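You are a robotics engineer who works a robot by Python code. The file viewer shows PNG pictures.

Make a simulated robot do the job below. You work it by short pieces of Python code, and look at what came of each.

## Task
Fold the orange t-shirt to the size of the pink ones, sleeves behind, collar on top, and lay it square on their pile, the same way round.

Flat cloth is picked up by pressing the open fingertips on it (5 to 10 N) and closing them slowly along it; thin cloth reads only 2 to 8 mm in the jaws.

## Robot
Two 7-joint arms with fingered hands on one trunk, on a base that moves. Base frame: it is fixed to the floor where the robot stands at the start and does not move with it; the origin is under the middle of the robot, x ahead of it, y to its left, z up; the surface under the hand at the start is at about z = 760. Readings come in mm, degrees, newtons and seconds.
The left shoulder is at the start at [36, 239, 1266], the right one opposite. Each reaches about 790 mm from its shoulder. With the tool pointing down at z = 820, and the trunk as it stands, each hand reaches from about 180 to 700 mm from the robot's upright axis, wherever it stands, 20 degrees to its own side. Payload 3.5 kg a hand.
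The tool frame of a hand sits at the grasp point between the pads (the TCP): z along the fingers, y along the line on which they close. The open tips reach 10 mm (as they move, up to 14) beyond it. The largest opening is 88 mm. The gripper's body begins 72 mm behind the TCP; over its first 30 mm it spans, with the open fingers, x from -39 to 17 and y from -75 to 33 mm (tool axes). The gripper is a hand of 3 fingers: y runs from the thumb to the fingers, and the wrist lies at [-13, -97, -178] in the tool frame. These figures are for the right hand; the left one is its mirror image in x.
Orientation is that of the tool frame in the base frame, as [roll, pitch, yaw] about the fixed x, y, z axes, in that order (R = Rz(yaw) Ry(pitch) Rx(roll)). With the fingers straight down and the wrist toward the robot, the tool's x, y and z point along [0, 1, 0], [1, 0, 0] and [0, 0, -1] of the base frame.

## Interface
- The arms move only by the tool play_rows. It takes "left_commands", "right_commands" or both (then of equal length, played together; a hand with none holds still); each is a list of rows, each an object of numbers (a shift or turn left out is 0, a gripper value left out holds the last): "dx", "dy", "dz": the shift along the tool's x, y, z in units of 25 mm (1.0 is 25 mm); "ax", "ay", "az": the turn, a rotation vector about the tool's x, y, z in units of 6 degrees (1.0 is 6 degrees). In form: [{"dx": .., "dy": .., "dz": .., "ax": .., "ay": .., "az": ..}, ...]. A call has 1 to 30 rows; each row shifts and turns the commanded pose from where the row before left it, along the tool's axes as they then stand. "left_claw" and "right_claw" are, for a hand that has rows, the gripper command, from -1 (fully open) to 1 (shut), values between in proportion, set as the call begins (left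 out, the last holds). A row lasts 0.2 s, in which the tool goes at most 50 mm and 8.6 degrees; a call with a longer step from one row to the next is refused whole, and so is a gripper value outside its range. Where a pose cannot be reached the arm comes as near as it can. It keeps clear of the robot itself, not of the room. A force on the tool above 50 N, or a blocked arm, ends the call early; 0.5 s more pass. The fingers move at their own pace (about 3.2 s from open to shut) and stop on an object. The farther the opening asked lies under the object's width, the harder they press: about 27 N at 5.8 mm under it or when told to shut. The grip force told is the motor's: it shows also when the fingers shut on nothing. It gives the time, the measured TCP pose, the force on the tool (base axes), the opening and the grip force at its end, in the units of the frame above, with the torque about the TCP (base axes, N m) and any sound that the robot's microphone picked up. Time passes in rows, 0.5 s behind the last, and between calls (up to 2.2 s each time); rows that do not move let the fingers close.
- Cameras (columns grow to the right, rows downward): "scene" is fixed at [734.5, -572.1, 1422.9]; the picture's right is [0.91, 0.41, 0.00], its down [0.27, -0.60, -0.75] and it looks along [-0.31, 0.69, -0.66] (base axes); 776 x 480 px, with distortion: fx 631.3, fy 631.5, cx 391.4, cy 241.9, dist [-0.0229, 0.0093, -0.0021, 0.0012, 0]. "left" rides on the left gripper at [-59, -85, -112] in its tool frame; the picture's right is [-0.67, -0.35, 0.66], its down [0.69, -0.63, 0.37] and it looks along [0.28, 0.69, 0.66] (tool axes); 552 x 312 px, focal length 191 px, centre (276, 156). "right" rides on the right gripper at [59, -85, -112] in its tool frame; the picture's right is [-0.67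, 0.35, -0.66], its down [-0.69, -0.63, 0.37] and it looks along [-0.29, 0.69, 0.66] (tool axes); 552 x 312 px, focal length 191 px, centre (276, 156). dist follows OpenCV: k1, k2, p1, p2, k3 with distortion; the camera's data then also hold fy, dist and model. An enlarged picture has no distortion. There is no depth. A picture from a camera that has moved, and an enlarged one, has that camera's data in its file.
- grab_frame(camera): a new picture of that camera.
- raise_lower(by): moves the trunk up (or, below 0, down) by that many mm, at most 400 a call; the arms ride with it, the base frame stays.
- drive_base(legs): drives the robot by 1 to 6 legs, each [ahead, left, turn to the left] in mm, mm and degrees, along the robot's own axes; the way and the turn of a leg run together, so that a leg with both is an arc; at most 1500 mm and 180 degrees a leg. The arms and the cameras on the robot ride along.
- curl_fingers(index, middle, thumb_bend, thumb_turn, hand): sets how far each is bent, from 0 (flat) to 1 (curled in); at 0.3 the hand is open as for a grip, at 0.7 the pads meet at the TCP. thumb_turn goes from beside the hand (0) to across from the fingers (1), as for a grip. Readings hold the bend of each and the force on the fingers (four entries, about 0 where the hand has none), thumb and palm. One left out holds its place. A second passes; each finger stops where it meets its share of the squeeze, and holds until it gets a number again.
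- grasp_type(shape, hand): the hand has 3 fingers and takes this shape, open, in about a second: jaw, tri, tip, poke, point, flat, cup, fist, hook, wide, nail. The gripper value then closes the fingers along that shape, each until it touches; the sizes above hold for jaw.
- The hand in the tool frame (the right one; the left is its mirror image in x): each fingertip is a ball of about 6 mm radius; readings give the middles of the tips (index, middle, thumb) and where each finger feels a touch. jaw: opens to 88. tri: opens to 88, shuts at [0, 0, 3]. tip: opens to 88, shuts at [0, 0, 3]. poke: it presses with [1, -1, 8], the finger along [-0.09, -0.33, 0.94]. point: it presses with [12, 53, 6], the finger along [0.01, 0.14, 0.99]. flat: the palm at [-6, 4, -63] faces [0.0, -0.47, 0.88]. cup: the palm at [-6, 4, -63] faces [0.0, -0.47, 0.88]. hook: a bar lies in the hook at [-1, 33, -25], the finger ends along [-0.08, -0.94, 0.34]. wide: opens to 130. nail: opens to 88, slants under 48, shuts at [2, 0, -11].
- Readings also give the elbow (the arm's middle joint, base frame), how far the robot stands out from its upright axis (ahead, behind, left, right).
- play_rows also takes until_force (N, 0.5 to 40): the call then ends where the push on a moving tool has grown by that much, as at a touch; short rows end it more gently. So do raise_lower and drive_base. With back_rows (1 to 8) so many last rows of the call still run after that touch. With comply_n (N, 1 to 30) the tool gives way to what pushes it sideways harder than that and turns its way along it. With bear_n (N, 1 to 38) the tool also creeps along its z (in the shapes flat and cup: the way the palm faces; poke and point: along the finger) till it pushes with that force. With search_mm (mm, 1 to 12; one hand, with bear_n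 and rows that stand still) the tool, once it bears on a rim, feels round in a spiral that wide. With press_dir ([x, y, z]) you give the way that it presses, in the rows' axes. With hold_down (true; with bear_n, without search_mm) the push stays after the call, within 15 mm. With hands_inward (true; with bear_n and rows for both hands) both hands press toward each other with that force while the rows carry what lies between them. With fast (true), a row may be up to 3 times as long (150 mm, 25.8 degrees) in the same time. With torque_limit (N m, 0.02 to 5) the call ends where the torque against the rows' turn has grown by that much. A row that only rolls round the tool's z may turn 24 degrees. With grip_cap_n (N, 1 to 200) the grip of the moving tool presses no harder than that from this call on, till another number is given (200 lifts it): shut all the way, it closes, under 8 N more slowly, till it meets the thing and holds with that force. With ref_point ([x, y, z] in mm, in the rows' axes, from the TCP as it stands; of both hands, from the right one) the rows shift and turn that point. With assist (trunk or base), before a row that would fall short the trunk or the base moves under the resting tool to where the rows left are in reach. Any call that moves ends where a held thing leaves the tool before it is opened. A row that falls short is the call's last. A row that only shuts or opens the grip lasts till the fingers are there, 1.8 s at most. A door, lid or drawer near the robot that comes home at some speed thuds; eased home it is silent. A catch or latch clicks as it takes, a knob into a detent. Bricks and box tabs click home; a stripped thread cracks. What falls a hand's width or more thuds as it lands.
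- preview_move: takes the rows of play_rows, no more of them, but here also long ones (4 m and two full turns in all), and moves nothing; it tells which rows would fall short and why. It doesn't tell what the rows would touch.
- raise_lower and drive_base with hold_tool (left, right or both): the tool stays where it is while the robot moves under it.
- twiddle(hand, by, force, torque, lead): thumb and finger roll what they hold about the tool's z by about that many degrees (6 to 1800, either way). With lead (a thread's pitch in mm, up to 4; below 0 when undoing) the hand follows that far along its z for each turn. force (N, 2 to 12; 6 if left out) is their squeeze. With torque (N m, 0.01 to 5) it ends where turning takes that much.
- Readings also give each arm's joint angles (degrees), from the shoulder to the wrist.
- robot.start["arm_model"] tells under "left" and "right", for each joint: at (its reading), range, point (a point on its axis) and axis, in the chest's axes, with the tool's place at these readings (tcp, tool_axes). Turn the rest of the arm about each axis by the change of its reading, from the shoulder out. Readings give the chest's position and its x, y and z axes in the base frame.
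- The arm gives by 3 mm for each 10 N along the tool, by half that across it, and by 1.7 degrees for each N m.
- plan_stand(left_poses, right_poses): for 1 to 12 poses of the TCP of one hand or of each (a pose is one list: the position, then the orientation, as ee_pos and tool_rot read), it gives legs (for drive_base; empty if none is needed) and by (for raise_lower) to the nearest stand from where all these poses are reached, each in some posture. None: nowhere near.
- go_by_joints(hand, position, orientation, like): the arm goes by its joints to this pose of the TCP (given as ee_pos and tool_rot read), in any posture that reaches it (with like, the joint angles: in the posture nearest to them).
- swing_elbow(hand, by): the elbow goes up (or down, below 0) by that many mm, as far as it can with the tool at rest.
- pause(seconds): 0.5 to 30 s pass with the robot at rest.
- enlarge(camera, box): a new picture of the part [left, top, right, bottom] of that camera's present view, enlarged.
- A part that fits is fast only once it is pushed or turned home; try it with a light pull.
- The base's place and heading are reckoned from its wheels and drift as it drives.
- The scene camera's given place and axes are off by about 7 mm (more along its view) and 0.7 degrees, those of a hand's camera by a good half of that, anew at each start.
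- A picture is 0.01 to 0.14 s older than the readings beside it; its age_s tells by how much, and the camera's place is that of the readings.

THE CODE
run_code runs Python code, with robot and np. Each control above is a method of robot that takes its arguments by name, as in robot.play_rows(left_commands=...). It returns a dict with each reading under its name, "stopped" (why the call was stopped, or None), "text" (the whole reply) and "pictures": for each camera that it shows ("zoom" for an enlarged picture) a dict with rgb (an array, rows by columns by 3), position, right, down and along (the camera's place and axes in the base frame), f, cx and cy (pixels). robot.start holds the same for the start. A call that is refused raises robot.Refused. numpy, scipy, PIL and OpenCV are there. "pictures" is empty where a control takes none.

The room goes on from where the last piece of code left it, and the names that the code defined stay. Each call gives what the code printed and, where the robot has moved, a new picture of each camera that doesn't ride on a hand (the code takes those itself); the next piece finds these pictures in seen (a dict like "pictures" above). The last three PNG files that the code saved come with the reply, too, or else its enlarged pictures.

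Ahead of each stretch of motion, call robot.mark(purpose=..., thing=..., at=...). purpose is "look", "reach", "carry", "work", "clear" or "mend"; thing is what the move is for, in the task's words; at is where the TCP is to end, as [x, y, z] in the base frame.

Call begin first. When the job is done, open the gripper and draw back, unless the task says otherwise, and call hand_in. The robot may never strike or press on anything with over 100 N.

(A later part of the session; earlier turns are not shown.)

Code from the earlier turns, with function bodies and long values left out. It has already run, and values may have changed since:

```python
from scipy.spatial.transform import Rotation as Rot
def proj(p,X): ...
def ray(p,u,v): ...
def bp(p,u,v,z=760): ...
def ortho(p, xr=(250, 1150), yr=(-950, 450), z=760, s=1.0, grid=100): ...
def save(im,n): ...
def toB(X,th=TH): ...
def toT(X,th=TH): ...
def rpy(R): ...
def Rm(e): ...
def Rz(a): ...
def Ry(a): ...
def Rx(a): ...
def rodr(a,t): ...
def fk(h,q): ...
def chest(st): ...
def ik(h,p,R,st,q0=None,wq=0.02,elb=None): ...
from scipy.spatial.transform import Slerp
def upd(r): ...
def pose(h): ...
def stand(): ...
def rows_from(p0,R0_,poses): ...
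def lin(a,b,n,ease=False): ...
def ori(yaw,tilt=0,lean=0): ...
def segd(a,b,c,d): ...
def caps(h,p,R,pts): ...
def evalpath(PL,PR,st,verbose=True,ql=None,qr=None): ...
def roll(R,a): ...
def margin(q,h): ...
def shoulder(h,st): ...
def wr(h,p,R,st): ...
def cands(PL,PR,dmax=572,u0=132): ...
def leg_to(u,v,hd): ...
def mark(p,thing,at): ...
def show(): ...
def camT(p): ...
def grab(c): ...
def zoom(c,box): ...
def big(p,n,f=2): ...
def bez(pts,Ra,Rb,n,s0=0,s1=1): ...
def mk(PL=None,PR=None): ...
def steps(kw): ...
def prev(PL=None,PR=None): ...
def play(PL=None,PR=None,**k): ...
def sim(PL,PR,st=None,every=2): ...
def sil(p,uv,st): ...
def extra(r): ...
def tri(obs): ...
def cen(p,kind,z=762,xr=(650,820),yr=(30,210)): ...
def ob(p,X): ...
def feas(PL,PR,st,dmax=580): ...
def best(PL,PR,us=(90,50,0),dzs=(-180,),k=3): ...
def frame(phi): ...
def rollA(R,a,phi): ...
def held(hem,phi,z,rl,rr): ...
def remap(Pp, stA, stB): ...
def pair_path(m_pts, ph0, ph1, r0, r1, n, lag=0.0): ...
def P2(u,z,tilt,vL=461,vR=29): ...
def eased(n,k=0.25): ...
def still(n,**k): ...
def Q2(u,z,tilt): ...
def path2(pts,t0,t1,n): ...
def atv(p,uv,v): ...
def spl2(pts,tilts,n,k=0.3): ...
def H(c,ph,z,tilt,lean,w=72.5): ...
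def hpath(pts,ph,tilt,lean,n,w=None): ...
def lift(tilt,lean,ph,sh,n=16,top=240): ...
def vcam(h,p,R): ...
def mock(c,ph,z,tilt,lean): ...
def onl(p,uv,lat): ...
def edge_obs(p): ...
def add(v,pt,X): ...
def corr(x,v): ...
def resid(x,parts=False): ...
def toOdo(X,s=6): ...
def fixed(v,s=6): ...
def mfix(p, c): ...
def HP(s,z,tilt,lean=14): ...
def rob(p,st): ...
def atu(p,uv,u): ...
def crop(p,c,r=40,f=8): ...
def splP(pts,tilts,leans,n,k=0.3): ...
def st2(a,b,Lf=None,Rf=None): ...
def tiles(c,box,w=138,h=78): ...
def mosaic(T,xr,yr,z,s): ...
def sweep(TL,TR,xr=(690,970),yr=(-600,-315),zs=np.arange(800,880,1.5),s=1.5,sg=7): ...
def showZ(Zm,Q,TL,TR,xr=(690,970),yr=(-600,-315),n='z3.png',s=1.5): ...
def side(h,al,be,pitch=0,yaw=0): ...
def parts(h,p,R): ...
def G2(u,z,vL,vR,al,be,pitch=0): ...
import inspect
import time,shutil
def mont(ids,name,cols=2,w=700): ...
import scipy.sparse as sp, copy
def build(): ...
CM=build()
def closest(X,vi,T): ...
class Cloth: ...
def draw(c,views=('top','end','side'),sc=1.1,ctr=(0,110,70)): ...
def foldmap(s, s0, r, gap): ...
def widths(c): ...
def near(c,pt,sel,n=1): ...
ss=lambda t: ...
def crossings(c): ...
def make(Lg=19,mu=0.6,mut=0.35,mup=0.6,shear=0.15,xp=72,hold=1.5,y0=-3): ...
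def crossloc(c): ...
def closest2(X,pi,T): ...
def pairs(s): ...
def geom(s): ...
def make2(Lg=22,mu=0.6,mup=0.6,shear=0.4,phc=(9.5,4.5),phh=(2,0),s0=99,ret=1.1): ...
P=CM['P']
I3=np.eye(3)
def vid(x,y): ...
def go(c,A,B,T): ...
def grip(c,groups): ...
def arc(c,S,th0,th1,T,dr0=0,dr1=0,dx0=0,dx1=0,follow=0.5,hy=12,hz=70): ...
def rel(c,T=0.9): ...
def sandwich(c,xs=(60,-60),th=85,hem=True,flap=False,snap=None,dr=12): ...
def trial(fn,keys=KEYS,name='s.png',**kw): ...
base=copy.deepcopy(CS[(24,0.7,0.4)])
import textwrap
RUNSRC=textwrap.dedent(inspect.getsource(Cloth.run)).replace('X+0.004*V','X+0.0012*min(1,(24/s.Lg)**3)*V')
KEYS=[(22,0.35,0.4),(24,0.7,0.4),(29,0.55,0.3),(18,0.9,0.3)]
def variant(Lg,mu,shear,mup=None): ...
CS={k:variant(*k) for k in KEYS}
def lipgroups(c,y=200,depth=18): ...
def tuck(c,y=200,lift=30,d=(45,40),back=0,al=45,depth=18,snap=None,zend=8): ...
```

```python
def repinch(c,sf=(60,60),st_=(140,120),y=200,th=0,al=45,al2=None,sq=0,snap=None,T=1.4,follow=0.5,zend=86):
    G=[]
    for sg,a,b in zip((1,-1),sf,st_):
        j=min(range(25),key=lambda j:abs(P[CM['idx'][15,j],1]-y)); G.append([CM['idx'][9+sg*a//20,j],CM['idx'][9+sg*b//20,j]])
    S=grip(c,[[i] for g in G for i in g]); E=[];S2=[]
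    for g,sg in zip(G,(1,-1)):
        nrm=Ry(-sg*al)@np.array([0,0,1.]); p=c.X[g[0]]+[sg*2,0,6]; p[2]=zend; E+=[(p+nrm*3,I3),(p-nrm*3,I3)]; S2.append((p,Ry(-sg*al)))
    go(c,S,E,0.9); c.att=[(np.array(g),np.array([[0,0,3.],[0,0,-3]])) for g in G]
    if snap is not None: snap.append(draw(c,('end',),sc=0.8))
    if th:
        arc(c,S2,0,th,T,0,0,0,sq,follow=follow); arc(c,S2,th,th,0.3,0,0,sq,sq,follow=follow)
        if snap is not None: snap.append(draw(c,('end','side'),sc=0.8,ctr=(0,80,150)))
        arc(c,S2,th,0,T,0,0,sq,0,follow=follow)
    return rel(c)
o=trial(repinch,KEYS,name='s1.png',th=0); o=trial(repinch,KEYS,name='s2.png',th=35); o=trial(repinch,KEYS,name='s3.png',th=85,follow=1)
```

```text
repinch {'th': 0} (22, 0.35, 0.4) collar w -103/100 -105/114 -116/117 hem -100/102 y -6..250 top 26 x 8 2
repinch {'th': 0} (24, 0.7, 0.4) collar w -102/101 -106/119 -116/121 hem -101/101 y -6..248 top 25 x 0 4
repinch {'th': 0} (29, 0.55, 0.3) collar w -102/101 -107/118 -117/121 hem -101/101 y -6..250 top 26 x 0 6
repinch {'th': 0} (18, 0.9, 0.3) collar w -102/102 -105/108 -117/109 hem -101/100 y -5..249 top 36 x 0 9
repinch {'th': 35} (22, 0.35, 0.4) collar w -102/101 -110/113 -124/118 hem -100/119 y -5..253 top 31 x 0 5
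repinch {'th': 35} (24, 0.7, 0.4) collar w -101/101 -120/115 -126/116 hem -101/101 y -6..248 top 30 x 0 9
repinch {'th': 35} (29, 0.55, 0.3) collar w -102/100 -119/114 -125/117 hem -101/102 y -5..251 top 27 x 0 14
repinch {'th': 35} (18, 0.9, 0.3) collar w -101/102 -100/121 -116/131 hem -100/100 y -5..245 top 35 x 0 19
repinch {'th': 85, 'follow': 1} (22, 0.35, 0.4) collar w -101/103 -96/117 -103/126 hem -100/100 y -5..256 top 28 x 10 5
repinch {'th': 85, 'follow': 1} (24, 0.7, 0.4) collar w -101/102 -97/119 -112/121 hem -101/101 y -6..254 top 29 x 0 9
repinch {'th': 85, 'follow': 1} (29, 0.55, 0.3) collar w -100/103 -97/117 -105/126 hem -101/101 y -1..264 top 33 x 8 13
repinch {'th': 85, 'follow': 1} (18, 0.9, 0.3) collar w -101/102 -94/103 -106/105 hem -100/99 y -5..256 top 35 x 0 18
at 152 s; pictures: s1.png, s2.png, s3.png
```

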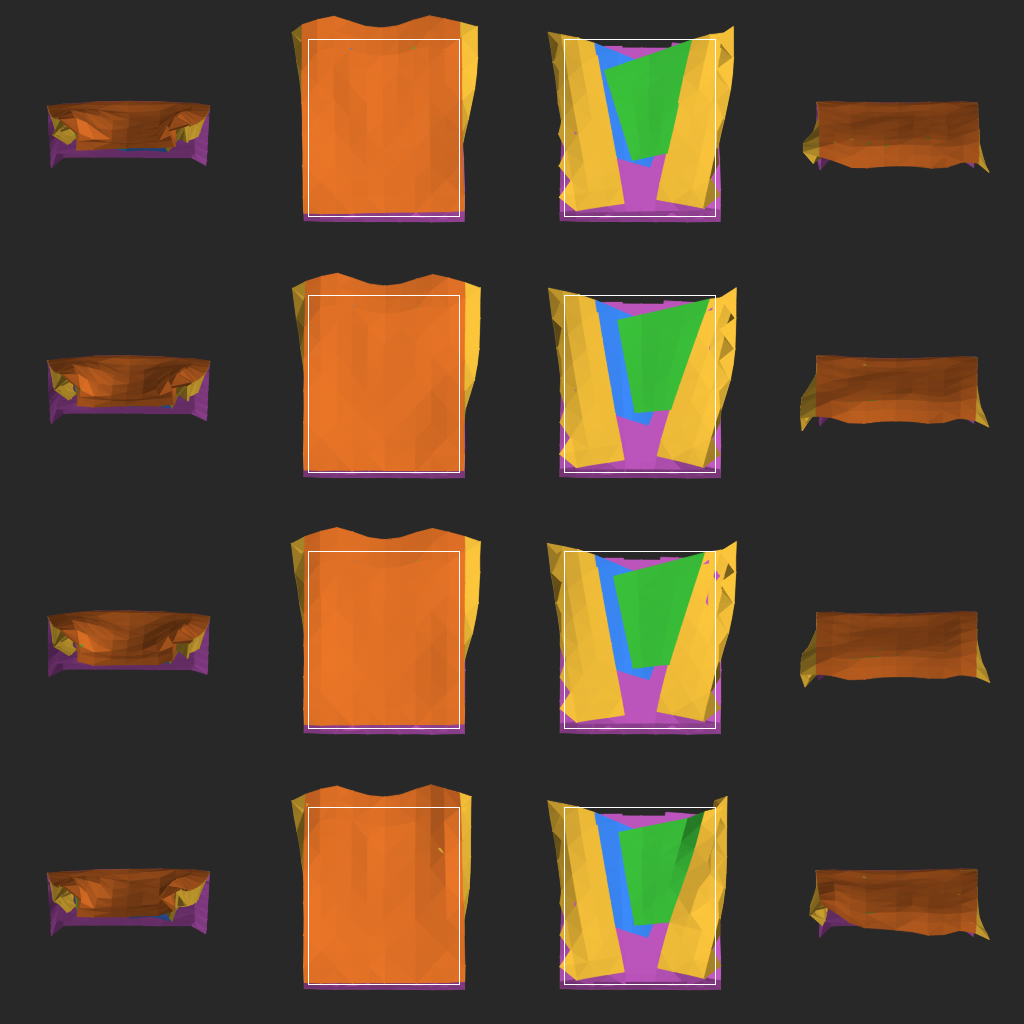

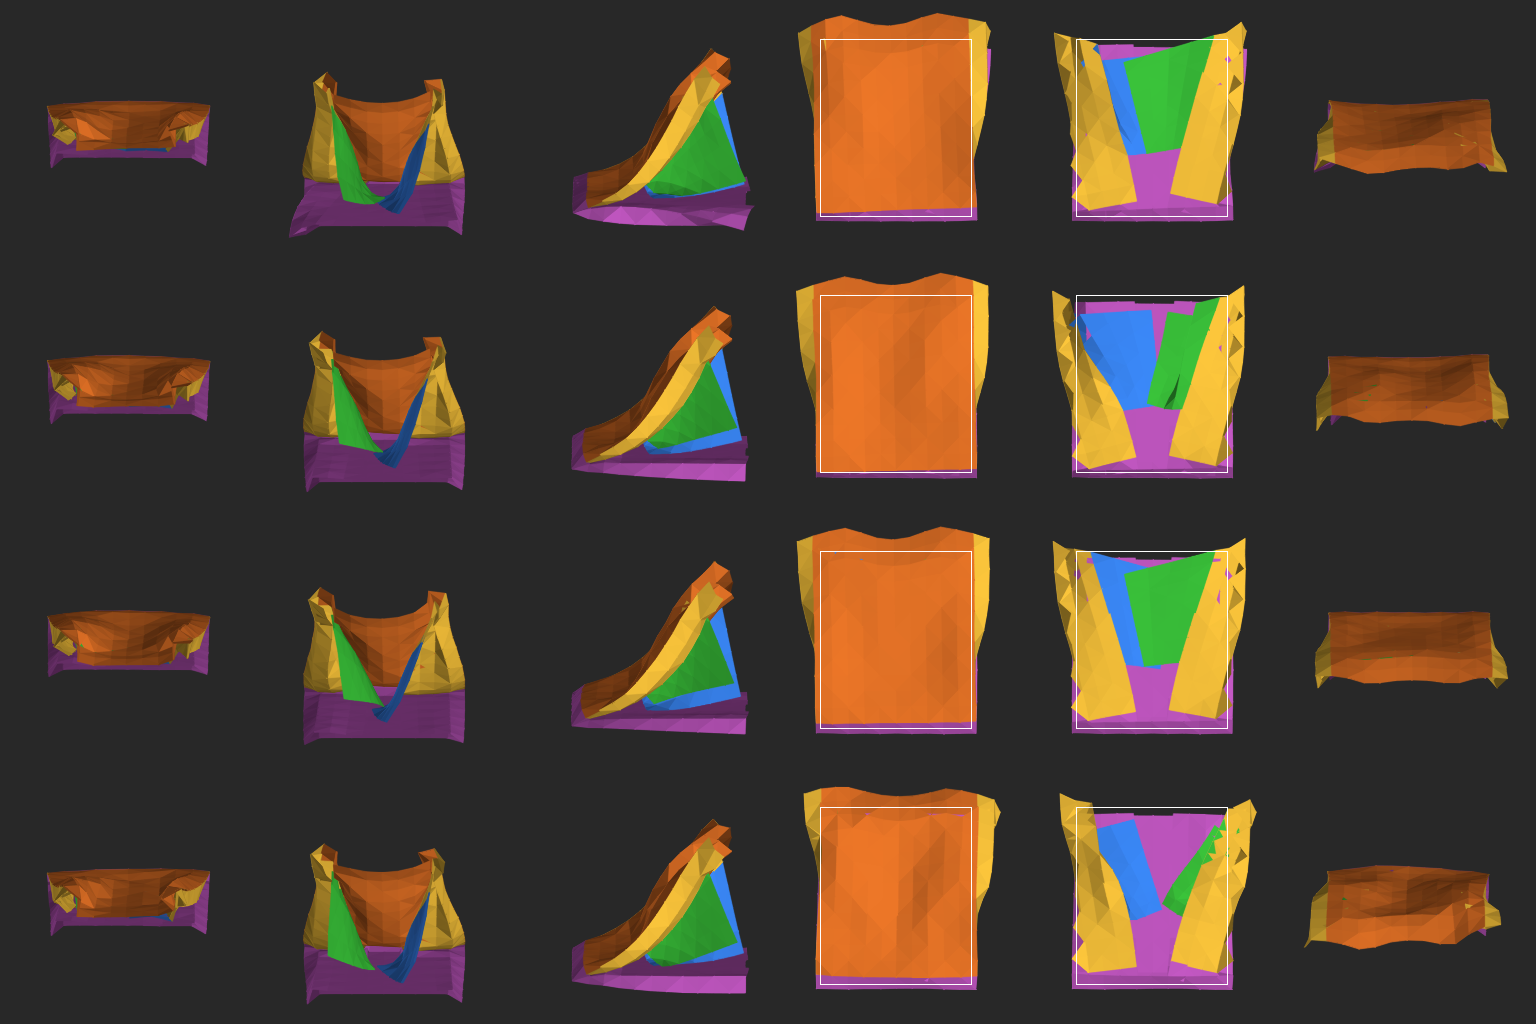

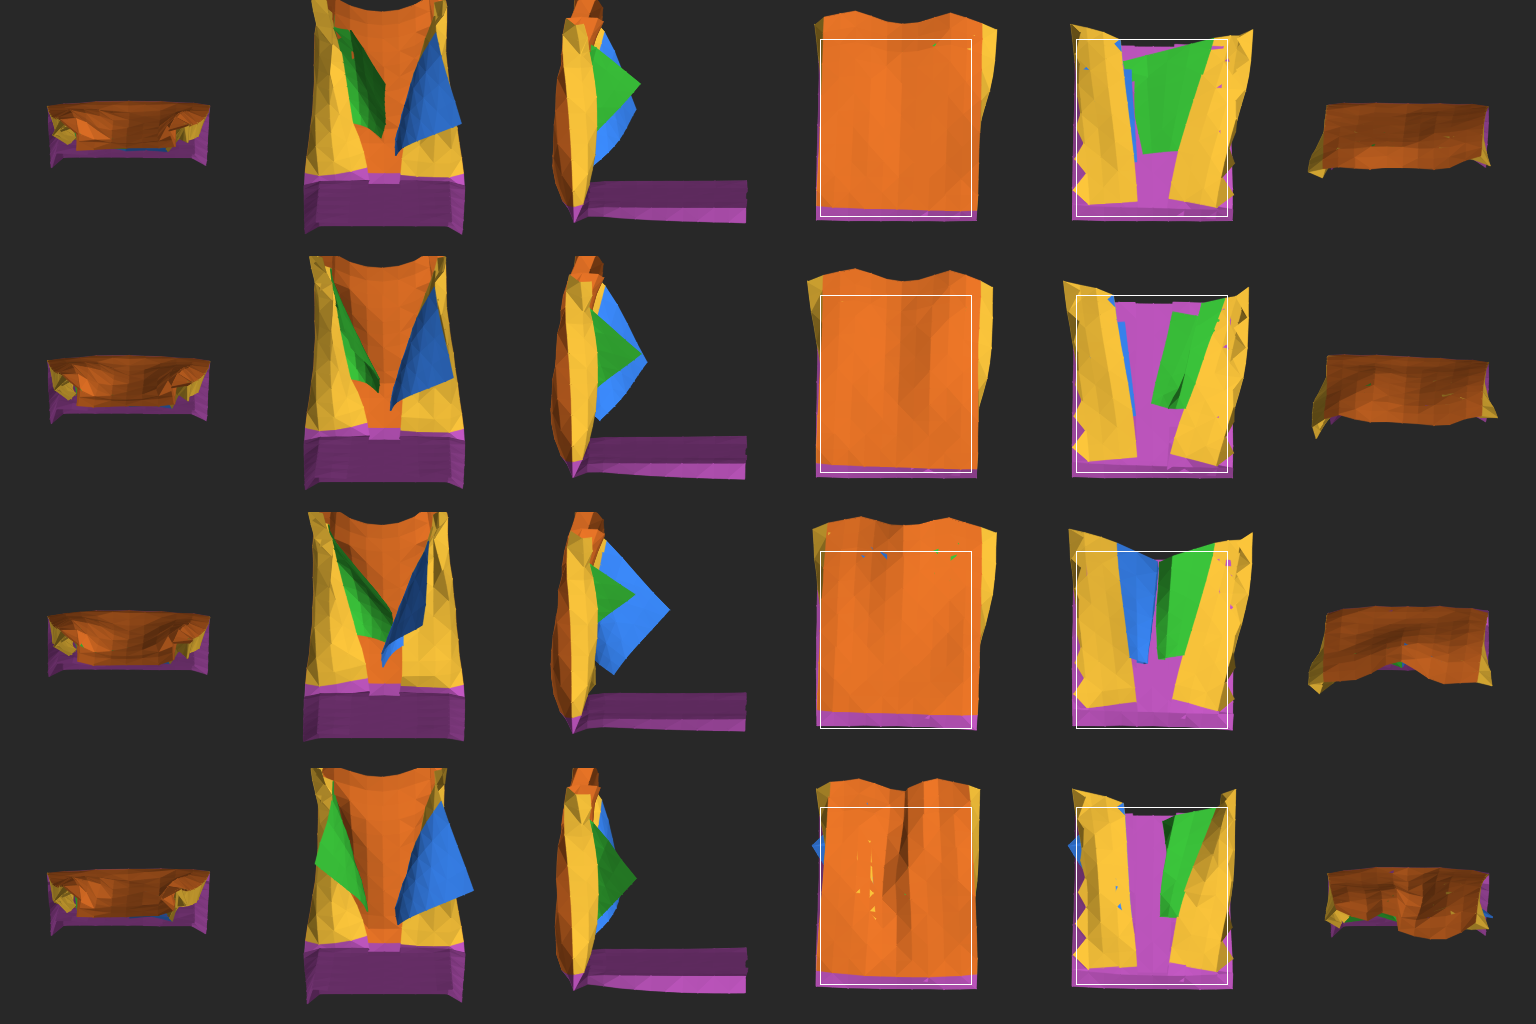

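```python
def rotflap(c,pt,deg=(20,13),snap=None,lift=0,dz=0):
    ids=[vid(sg*pt[0],pt[1]) for sg in(1,-1)]; ears=[vid(60,250),vid(-60,250)] if lift else []
    S=grip(c,[[i] for i in ids+ears])
    if lift:
        E=S[:2]+[(p+[0,-lift**2/450,lift],R) for p,R in S[2:]]; S1=go(c,S,E,0.8)
    else: S1=S
    def f(t):
        o=[]
        for (p,_),sg,d in zip(S[:2],(1,-1),deg):
            C=np.array([sg*98,5,0]); o.append((C+Rz(sg*d*ss(t))@(p-C)+[0,0,dz*min(1,3*t)],I3))
        return o+S1[2:]
    c.run(1.2,f); S2=f(1)
    if snap is not None: snap.append(draw(c,('end','flaps'),sc=0.8))
    if lift: go(c,S2,S2[:2]+S[2:],0.8)
    return rel(c)
K2=[KEYS[0],KEYS[1],KEYS[3]]
o=trial(rotflap,K2,name='s1.png',pt=(279,147)); o=trial(rotflap,K2,name='s2.png',pt=(180,210)); o=trial(rotflap,K2,name='s3.png',pt=(180,210),lift=50)
o=trial(rotflap,K2,name='s4.png',pt=(180,0),deg=(24,16))
```

```text
rotflap {'pt': (279, 147)} (22, 0.35, 0.4) collar w -101/102 -101/102 -99/101 hem -101/101 y -6..246 top 27 x 4 3
rotflap {'pt': (279, 147)} (24, 0.7, 0.4) collar w -103/101 -104/99 -104/98 hem -101/101 y -6..248 top 27 x 0 5
rotflap {'pt': (279, 147)} (18, 0.9, 0.3) collar w -104/100 -107/96 -108/92 hem -101/101 y -6..247 top 28 x 0 8
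rotflap {'pt': (180, 210)} (22, 0.35, 0.4) collar w -101/103 -100/104 -98/104 hem -101/101 y -6..246 top 28 x 0 3
rotflap {'pt': (180, 210)} (24, 0.7, 0.4) collar w -102/101 -103/112 -111/118 hem -101/101 y -6..246 top 35 x 0 5
rotflap {'pt': (180, 210)} (18, 0.9, 0.3) collar w -102/102 -102/104 -107/109 hem -101/100 y -5..244 top 33 x 0 8
rotflap {'pt': (180, 210), 'lift': 50} (22, 0.35, 0.4) collar w -106/99 -112/102 -116/107 hem -101/101 y -6..246 top 33 x 2 5
rotflap {'pt': (180, 210), 'lift': 50} (24, 0.7, 0.4) collar w -102/101 -101/111 -100/120 hem -101/101 y -6..245 top 33 x 0 9
rotflap {'pt': (180, 210), 'lift': 50} (18, 0.9, 0.3) collar w -102/101 -102/103 -100/103 hem -101/100 y -6..246 top 36 x 0 13
rotflap {'pt': (180, 0), 'deg': (24, 16)} (22, 0.35, 0.4) collar w -99/105 -109/125 -111/124 hem -101/100 y -25..224 top 26 x 24 3
rotflap {'pt': (180, 0), 'deg': (24, 16)} (24, 0.7, 0.4) collar w -101/102 -111/120 -118/121 hem -101/101 y -21..227 top 25 x 11 6
rotflap {'pt': (180, 0), 'deg': (24, 16)} (18, 0.9, 0.3) collar w -101/102 -110/119 -119/119 hem -101/100 y -17..230 top 24 x 11 8
at 152 s; pictures: s2.png, s3.png, s4.png
```

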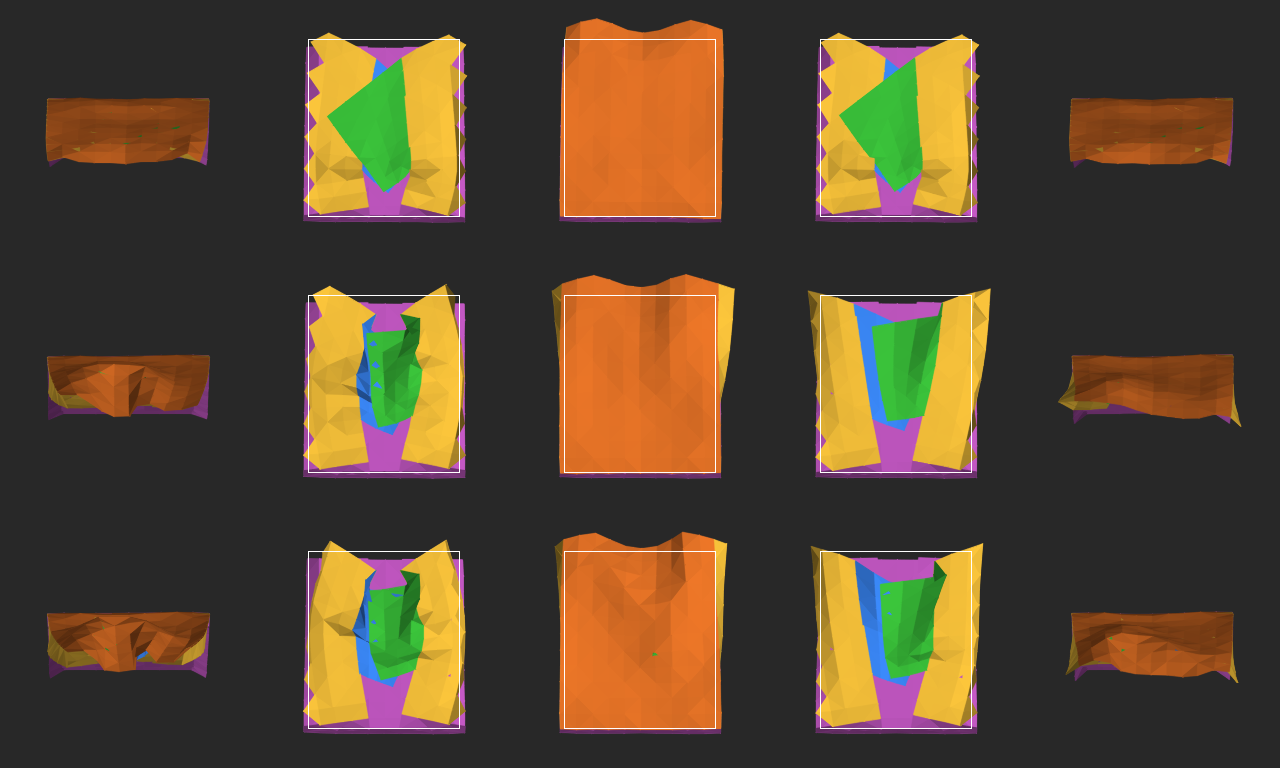

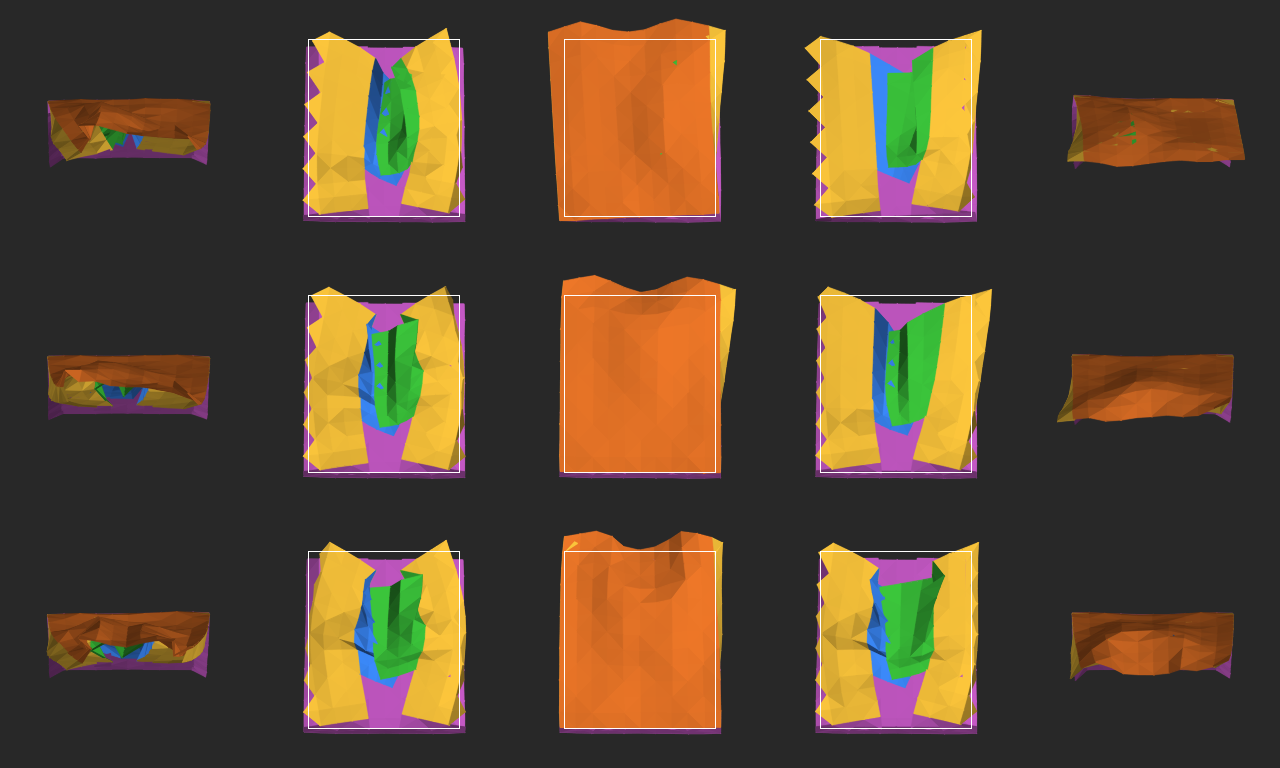

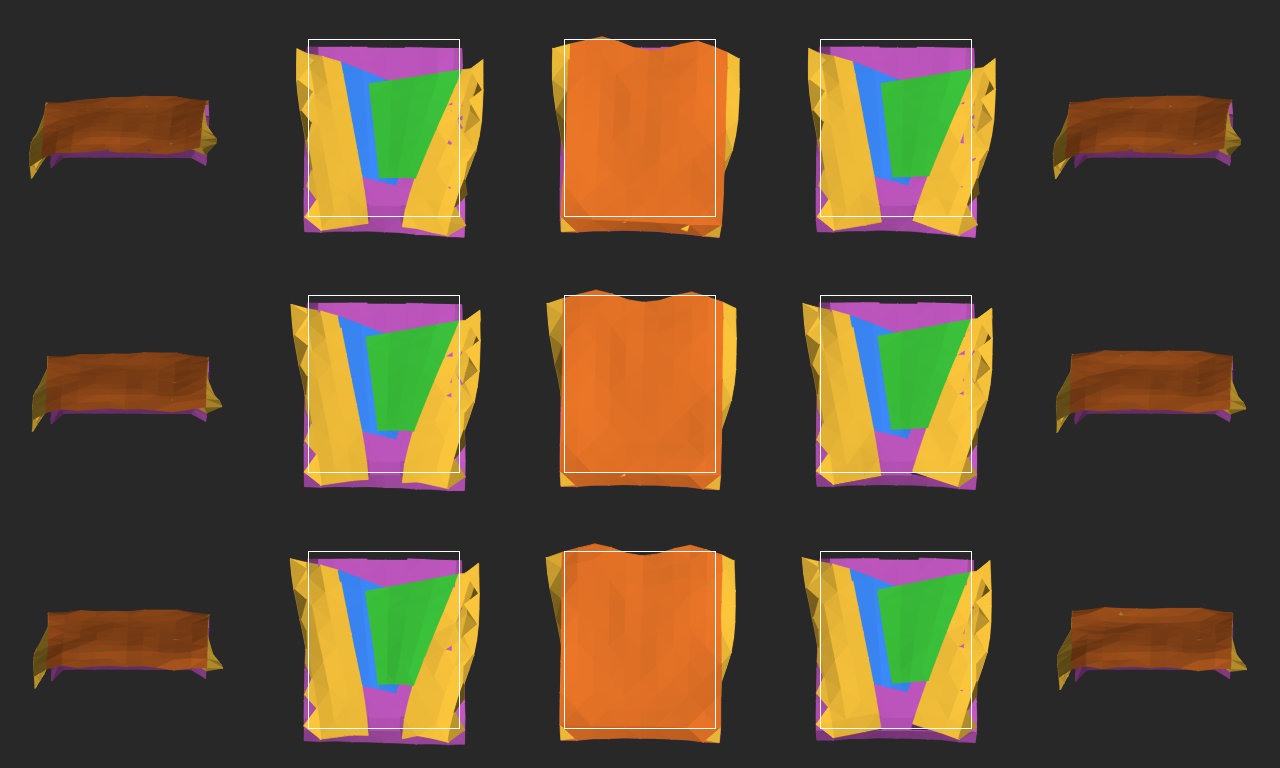

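```python
from scipy.interpolate import PchipInterpolator as PCH
def follow(c,S,WP,T,pitch=None,al=None,snap=None,snaps=()):
    # WP: list of (dx inward, y or None, z or None) ; both hands mirrored
    o=[]
    for (p,R),sg in zip(S,[np.sign(s_[0][0]) for s_ in S]):
        pts=[p]+[np.array([p[0]-sg*(w[0][0 if sg>0 else 1] if np.ndim(w[0]) else w[0]),p[1]+w[1],w[2]]) for w in WP]; o.append(PCH(np.r_[0,np.cumsum(T)],np.array(pts)))
    tt=np.r_[0,np.cumsum(T)]; fp=PCH(tt,np.r_[0,pitch if pitch is not None else np.zeros(len(T))]); fa=PCH(tt,np.r_[0,al if al is not None else np.zeros(len(T))])
    for i,d in enumerate(T):
        c.run(d,lambda t:[(f(tt[i]+t*d),Rot.from_euler('x',float(fp(tt[i]+t*d)),degrees=True).as_matrix()@Ry(-np.sign(s_[0][0])*float(fa(tt[i]+t*d)))@s_[1]) for f,s_ in zip(o,S)])
        if snap is not None and i in snaps: snap.append(draw(c,('flaps','side'),sc=0.7,ctr=(0,60,100)))
def draw8(c,v): return draw(c,v,sc=0.7)
def trial(fn,keys=KEYS,name='s.png',**kw):
    rows=[];t0=time.time();out={}
    print(fn.__name__,kw)
    for k in keys:
        sn=[];c=fn(copy.deepcopy(CS[k]),snap=sn,**kw);out[k]=c;print('  ',k,widths(c),'x',crossings(c),round(time.time()-t0)); rows.append(np.hstack(sn+[draw(c,('top','flaps','end'),sc=0.7)]))
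    save(np.vstack(rows),name); return out
def drag(c,hold='ears',back=170,hi=110,lo=25,sq=0,snap=None,over=0):
    if hold=='ears': S=grip(c,[[vid(60,250)],[vid(-60,250)]])
    else:
        G=lipgroups(c,215); S=grip(c,G); c.att=[(np.array(g),np.array([[0,0,2.8],[0,0,-2.8]])) for g in G]
    follow(c,S,[(sq*0.3,-back*0.3,82+hi*0.8),(sq,-back*0.8,82+hi),(sq,-back,82+lo),(sq,-back*0.5,82+lo),(sq,over,82+lo*0.4)],[0.6,0.6,0.6,0.6,0.7],al=[30]*5,snap=snap,snaps=(2,3))
    return rel(c)
o=trial(drag,KEYS,name='s1.png'); o=trial(drag,KEYS,name='s2.png',hold='lips',sq=40); o=trial(drag,KEYS,name='s3.png',back=110,hi=40,lo=20)
```

```text
drag {}
   (22, 0.35, 0.4) collar w -102/102 -99/117 -103/125 hem -101/101 y -6..249 top 26 x 0 6
   (24, 0.7, 0.4) collar w -101/102 -101/121 -103/124 hem -101/101 y -6..244 top 55 x 6 13
   (29, 0.55, 0.3) collar w -101/103 -107/120 -116/125 hem -101/101 y -6..246 top 28 x 0 19
   (18, 0.9, 0.3) collar w -102/101 -102/120 -103/122 hem -101/100 y -5..241 top 53 x 3 25
drag {'hold': 'lips', 'sq': 40}
   (22, 0.35, 0.4) collar w -106/98 -107/113 -109/115 hem -102/98 y -6..241 top 35 x 26 5
   (24, 0.7, 0.4) collar w -101/102 -110/116 -120/119 hem -101/101 y -9..237 top 28 x 11 11
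   (29, 0.55, 0.3) collar w -97/123 -90/147 -87/154 hem -101/102 y -25..240 top 33 x 17 17
   (18, 0.9, 0.3) collar w -101/111 -114/126 -120/127 hem -100/99 y -17..219 top 51 x 17 22
drag {'back': 110, 'hi': 40, 'lo': 20}
   (22, 0.35, 0.4) collar w -101/102 -107/120 -117/120 hem -101/101 y -6..243 top 24 x 0 6
   (24, 0.7, 0.4) collar w -101/102 -107/121 -118/123 hem -101/101 y -6..243 top 25 x 0 12
   (29, 0.55, 0.3) collar w -101/102 -108/121 -119/124 hem -101/101 y -6..244 top 28 x 0 17
   (18, 0.9, 0.3) collar w -101/103 -106/121 -117/123 hem -101/100 y -5..243 top 24 x 0 23
at 152 s; pictures: s1.png, s2.png, s3.png
```

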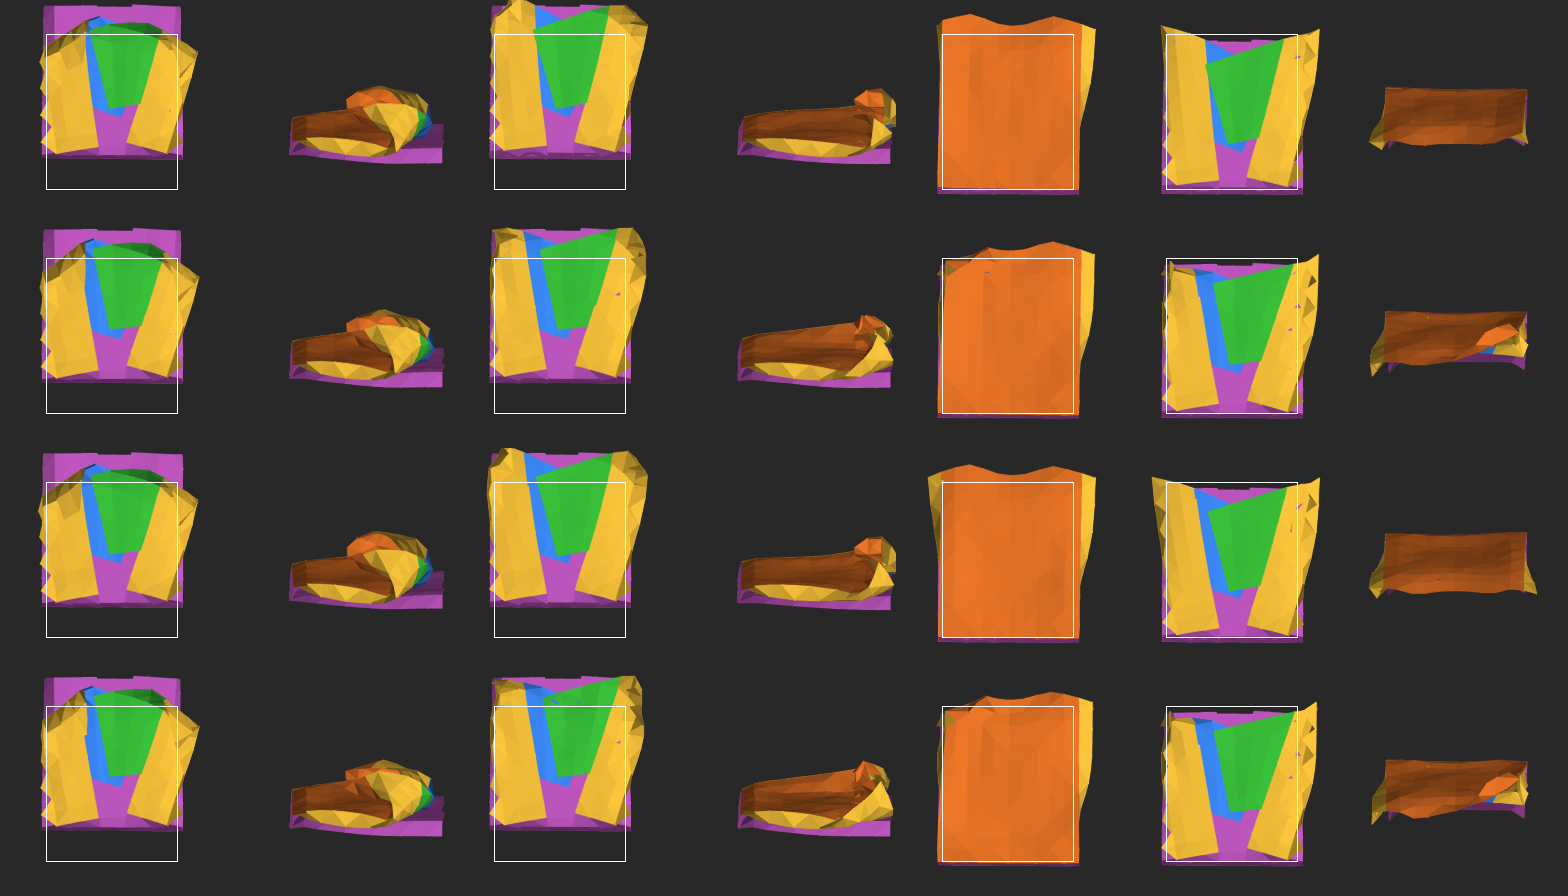

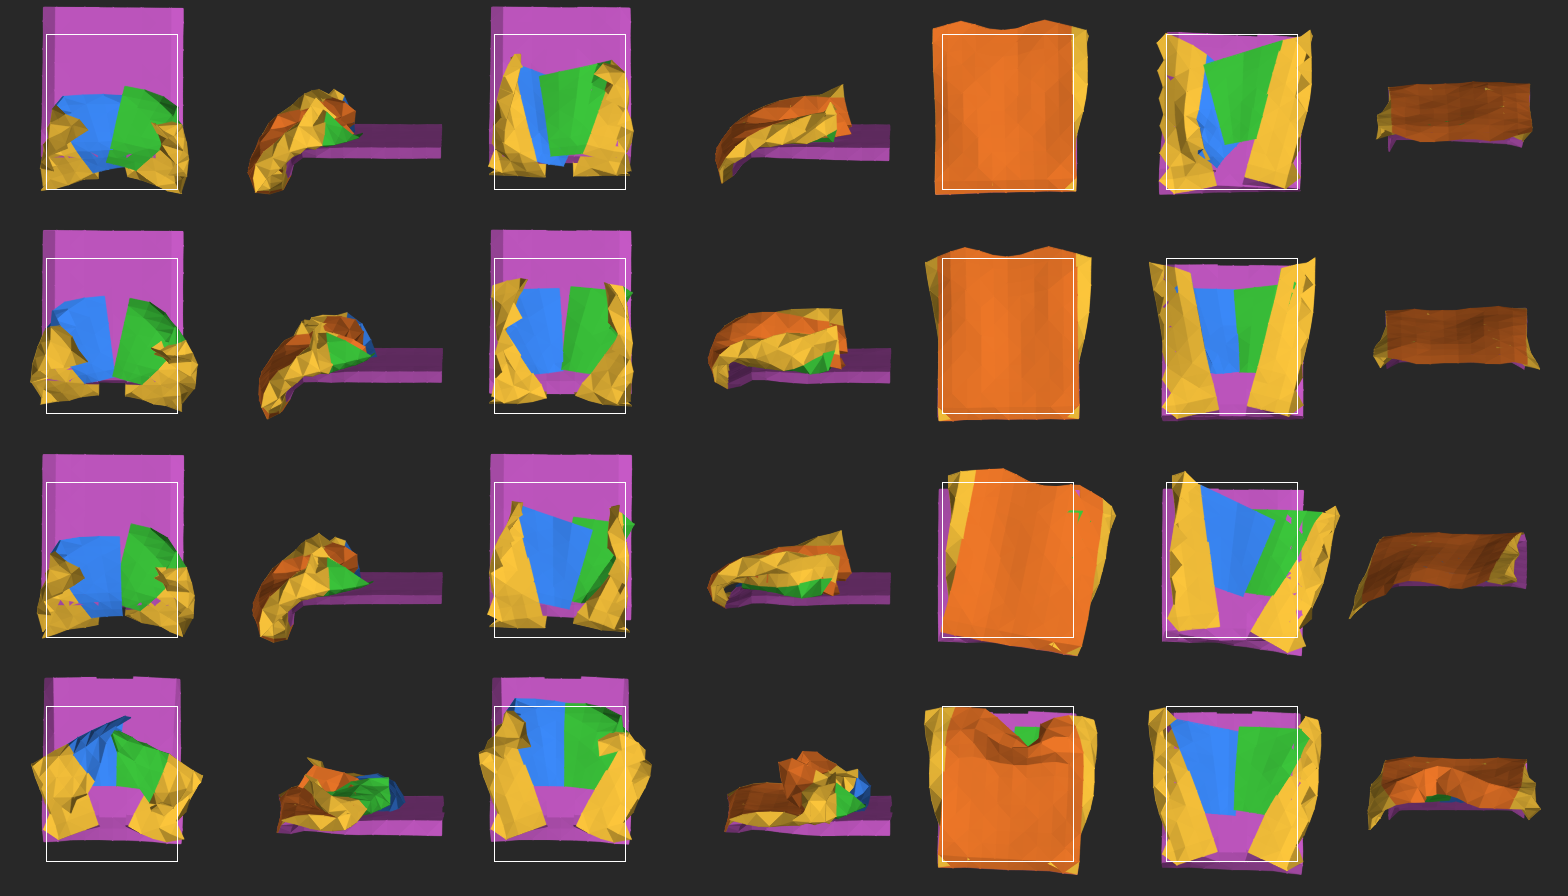

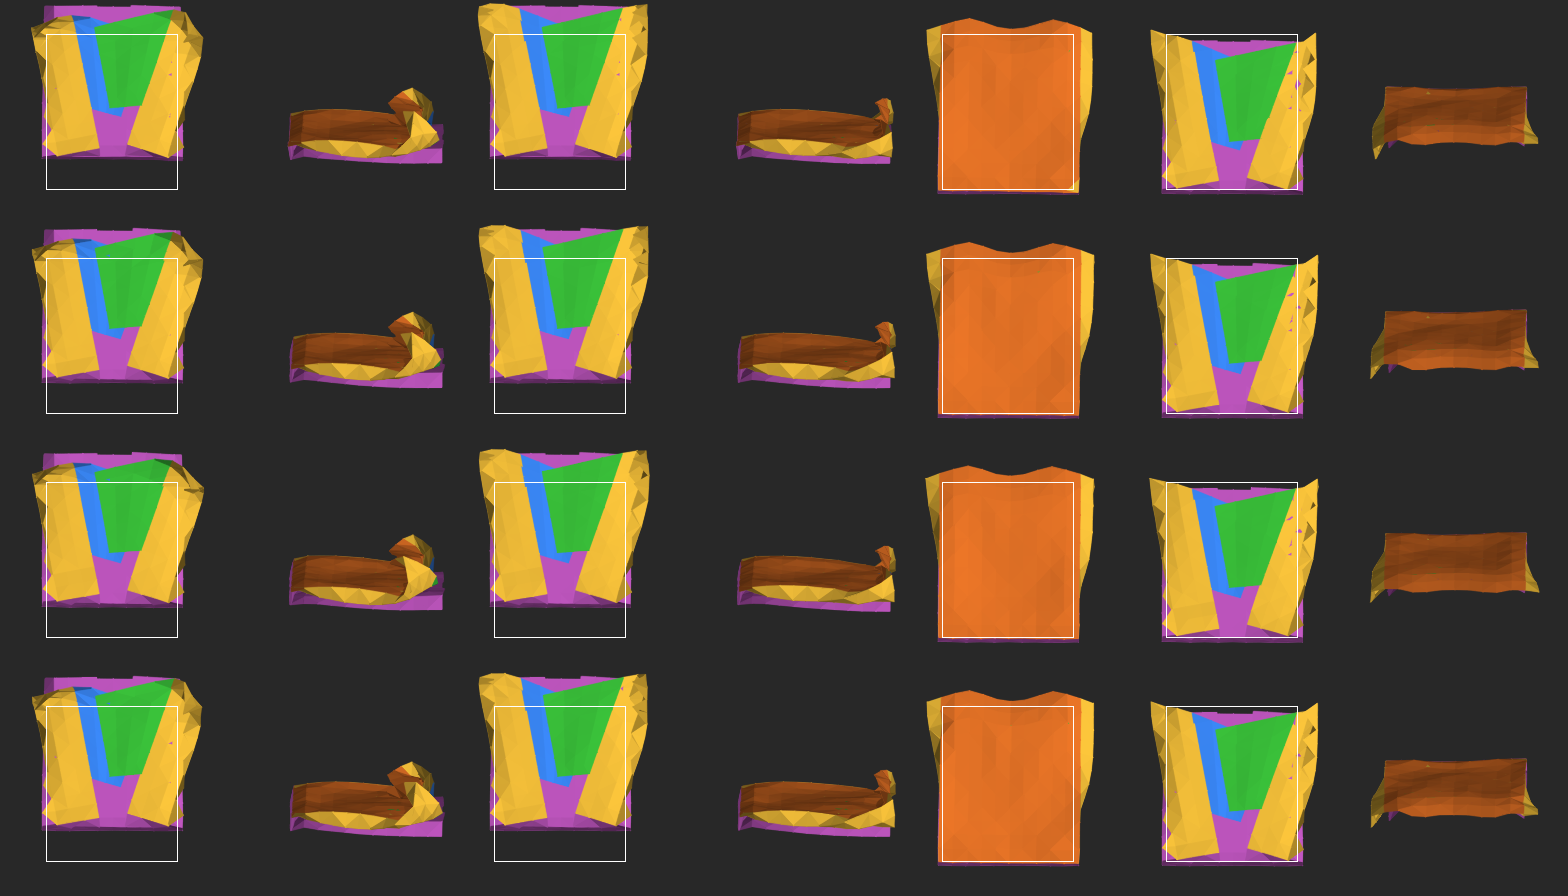

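```python
def centre(c,y=165,w=40,lift=20,hem=False,snap=None,end=0):
    G=[]
    for sg in(1,-1):
        pt=np.array([sg*w,y]); g=[]
        for sel in[(P[:,1]>0)&(abs(P[:,0])<95),(P[:,1]>0)&(P[:,0]>130),(P[:,1]>0)&(P[:,0]<-130)]+([(P[:,1]<0)&(abs(P[:,0])<95)] if hem else []):
            i=near(c,pt,sel)[0]
            if np.linalg.norm(c.X[i,:2]-pt)<15: g.append(i)
        G.append(g)
    S=grip(c,G); E=[(np.array([np.sign(p[0])*9,p[1],p[2]+5]),Ry(np.sign(p[0])*70)) for p,_ in S]
    go(c,S,E,1.0); E2=go(c,E,[(p+[0,0,lift],R) for p,R in E],0.6); go(c,E2,[(p+[0,end,0],R) for p,R in E],0.6)
    snap.append(draw(c,('flaps','end'),sc=0.7)); return rel(c,1.2)
def openbook(c,snap=None,T=0.5):
    G=lipgroups(c,205); S=grip(c,G); c.att=[(np.array(g),np.array([[0,0,2.8],[0,0,-2.8]])) for g in G]
    follow(c,S,[(0,-45,190),(0,-170,250),(0,-310,170),(0,-375,25)],[T*1.3,T,T,T*1.5],pitch=[40,85,125,165],snap=snap,snaps=(1,))
    return rel(c)
o=trial(centre,KEYS,name='s1.png'); o=trial(centre,KEYS,name='s2.png',w=55,lift=50)
OB=trial(openbook,KEYS,name='s3.png')
save(np.hstack([draw(c,('top',),sc=1.1,ctr=(0,-70,0)) for c in OB.values()]),'s4.png')
```

```text
centre {}
   (22, 0.35, 0.4) collar w -108/99 -115/106 -130/106 hem -100/101 y -6..248 top 28 x 0 5
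   (24, 0.7, 0.4) collar w -102/101 -100/105 -98/118 hem -101/101 y -6..255 top 40 x 0 10
   (29, 0.55, 0.3) collar w -102/101 -99/106 -106/120 hem -101/101 y -6..255 top 38 x 4 14
   (18, 0.9, 0.3) collar w -101/101 -94/98 -84/108 hem -101/101 y -6..253 top 46 x 5 19
centre {'w': 55, 'lift': 50}
   (22, 0.35, 0.4) collar w -104/100 -108/100 -112/111 hem -101/101 y -6..250 top 28 x 5 5
   (24, 0.7, 0.4) collar w -100/101 -83/101 -74/99 hem -101/101 y -5..260 top 43 x 0 10
   (29, 0.55, 0.3) collar w -109/98 -118/93 -123/97 hem -101/102 y -6..253 top 32 x 2 14
   (18, 0.9, 0.3) collar w -98/100 -80/92 -70/84 hem -101/101 y -4..259 top 50 x 4 19
openbook {}
   (22, 0.35, 0.4) collar w - - - hem -101/102 y -247..209 top 7 x 0 3
   (24, 0.7, 0.4) collar w - - - hem -101/102 y -247..210 top 7 x 0 6
   (29, 0.55, 0.3) collar w - - - hem -101/102 y -248..210 top 8 x 7 9
   (18, 0.9, 0.3) collar w - - - hem -100/100 y -245..211 top 7 x 16 12
at 152 s; pictures: s2.png, s3.png, s4.png
```

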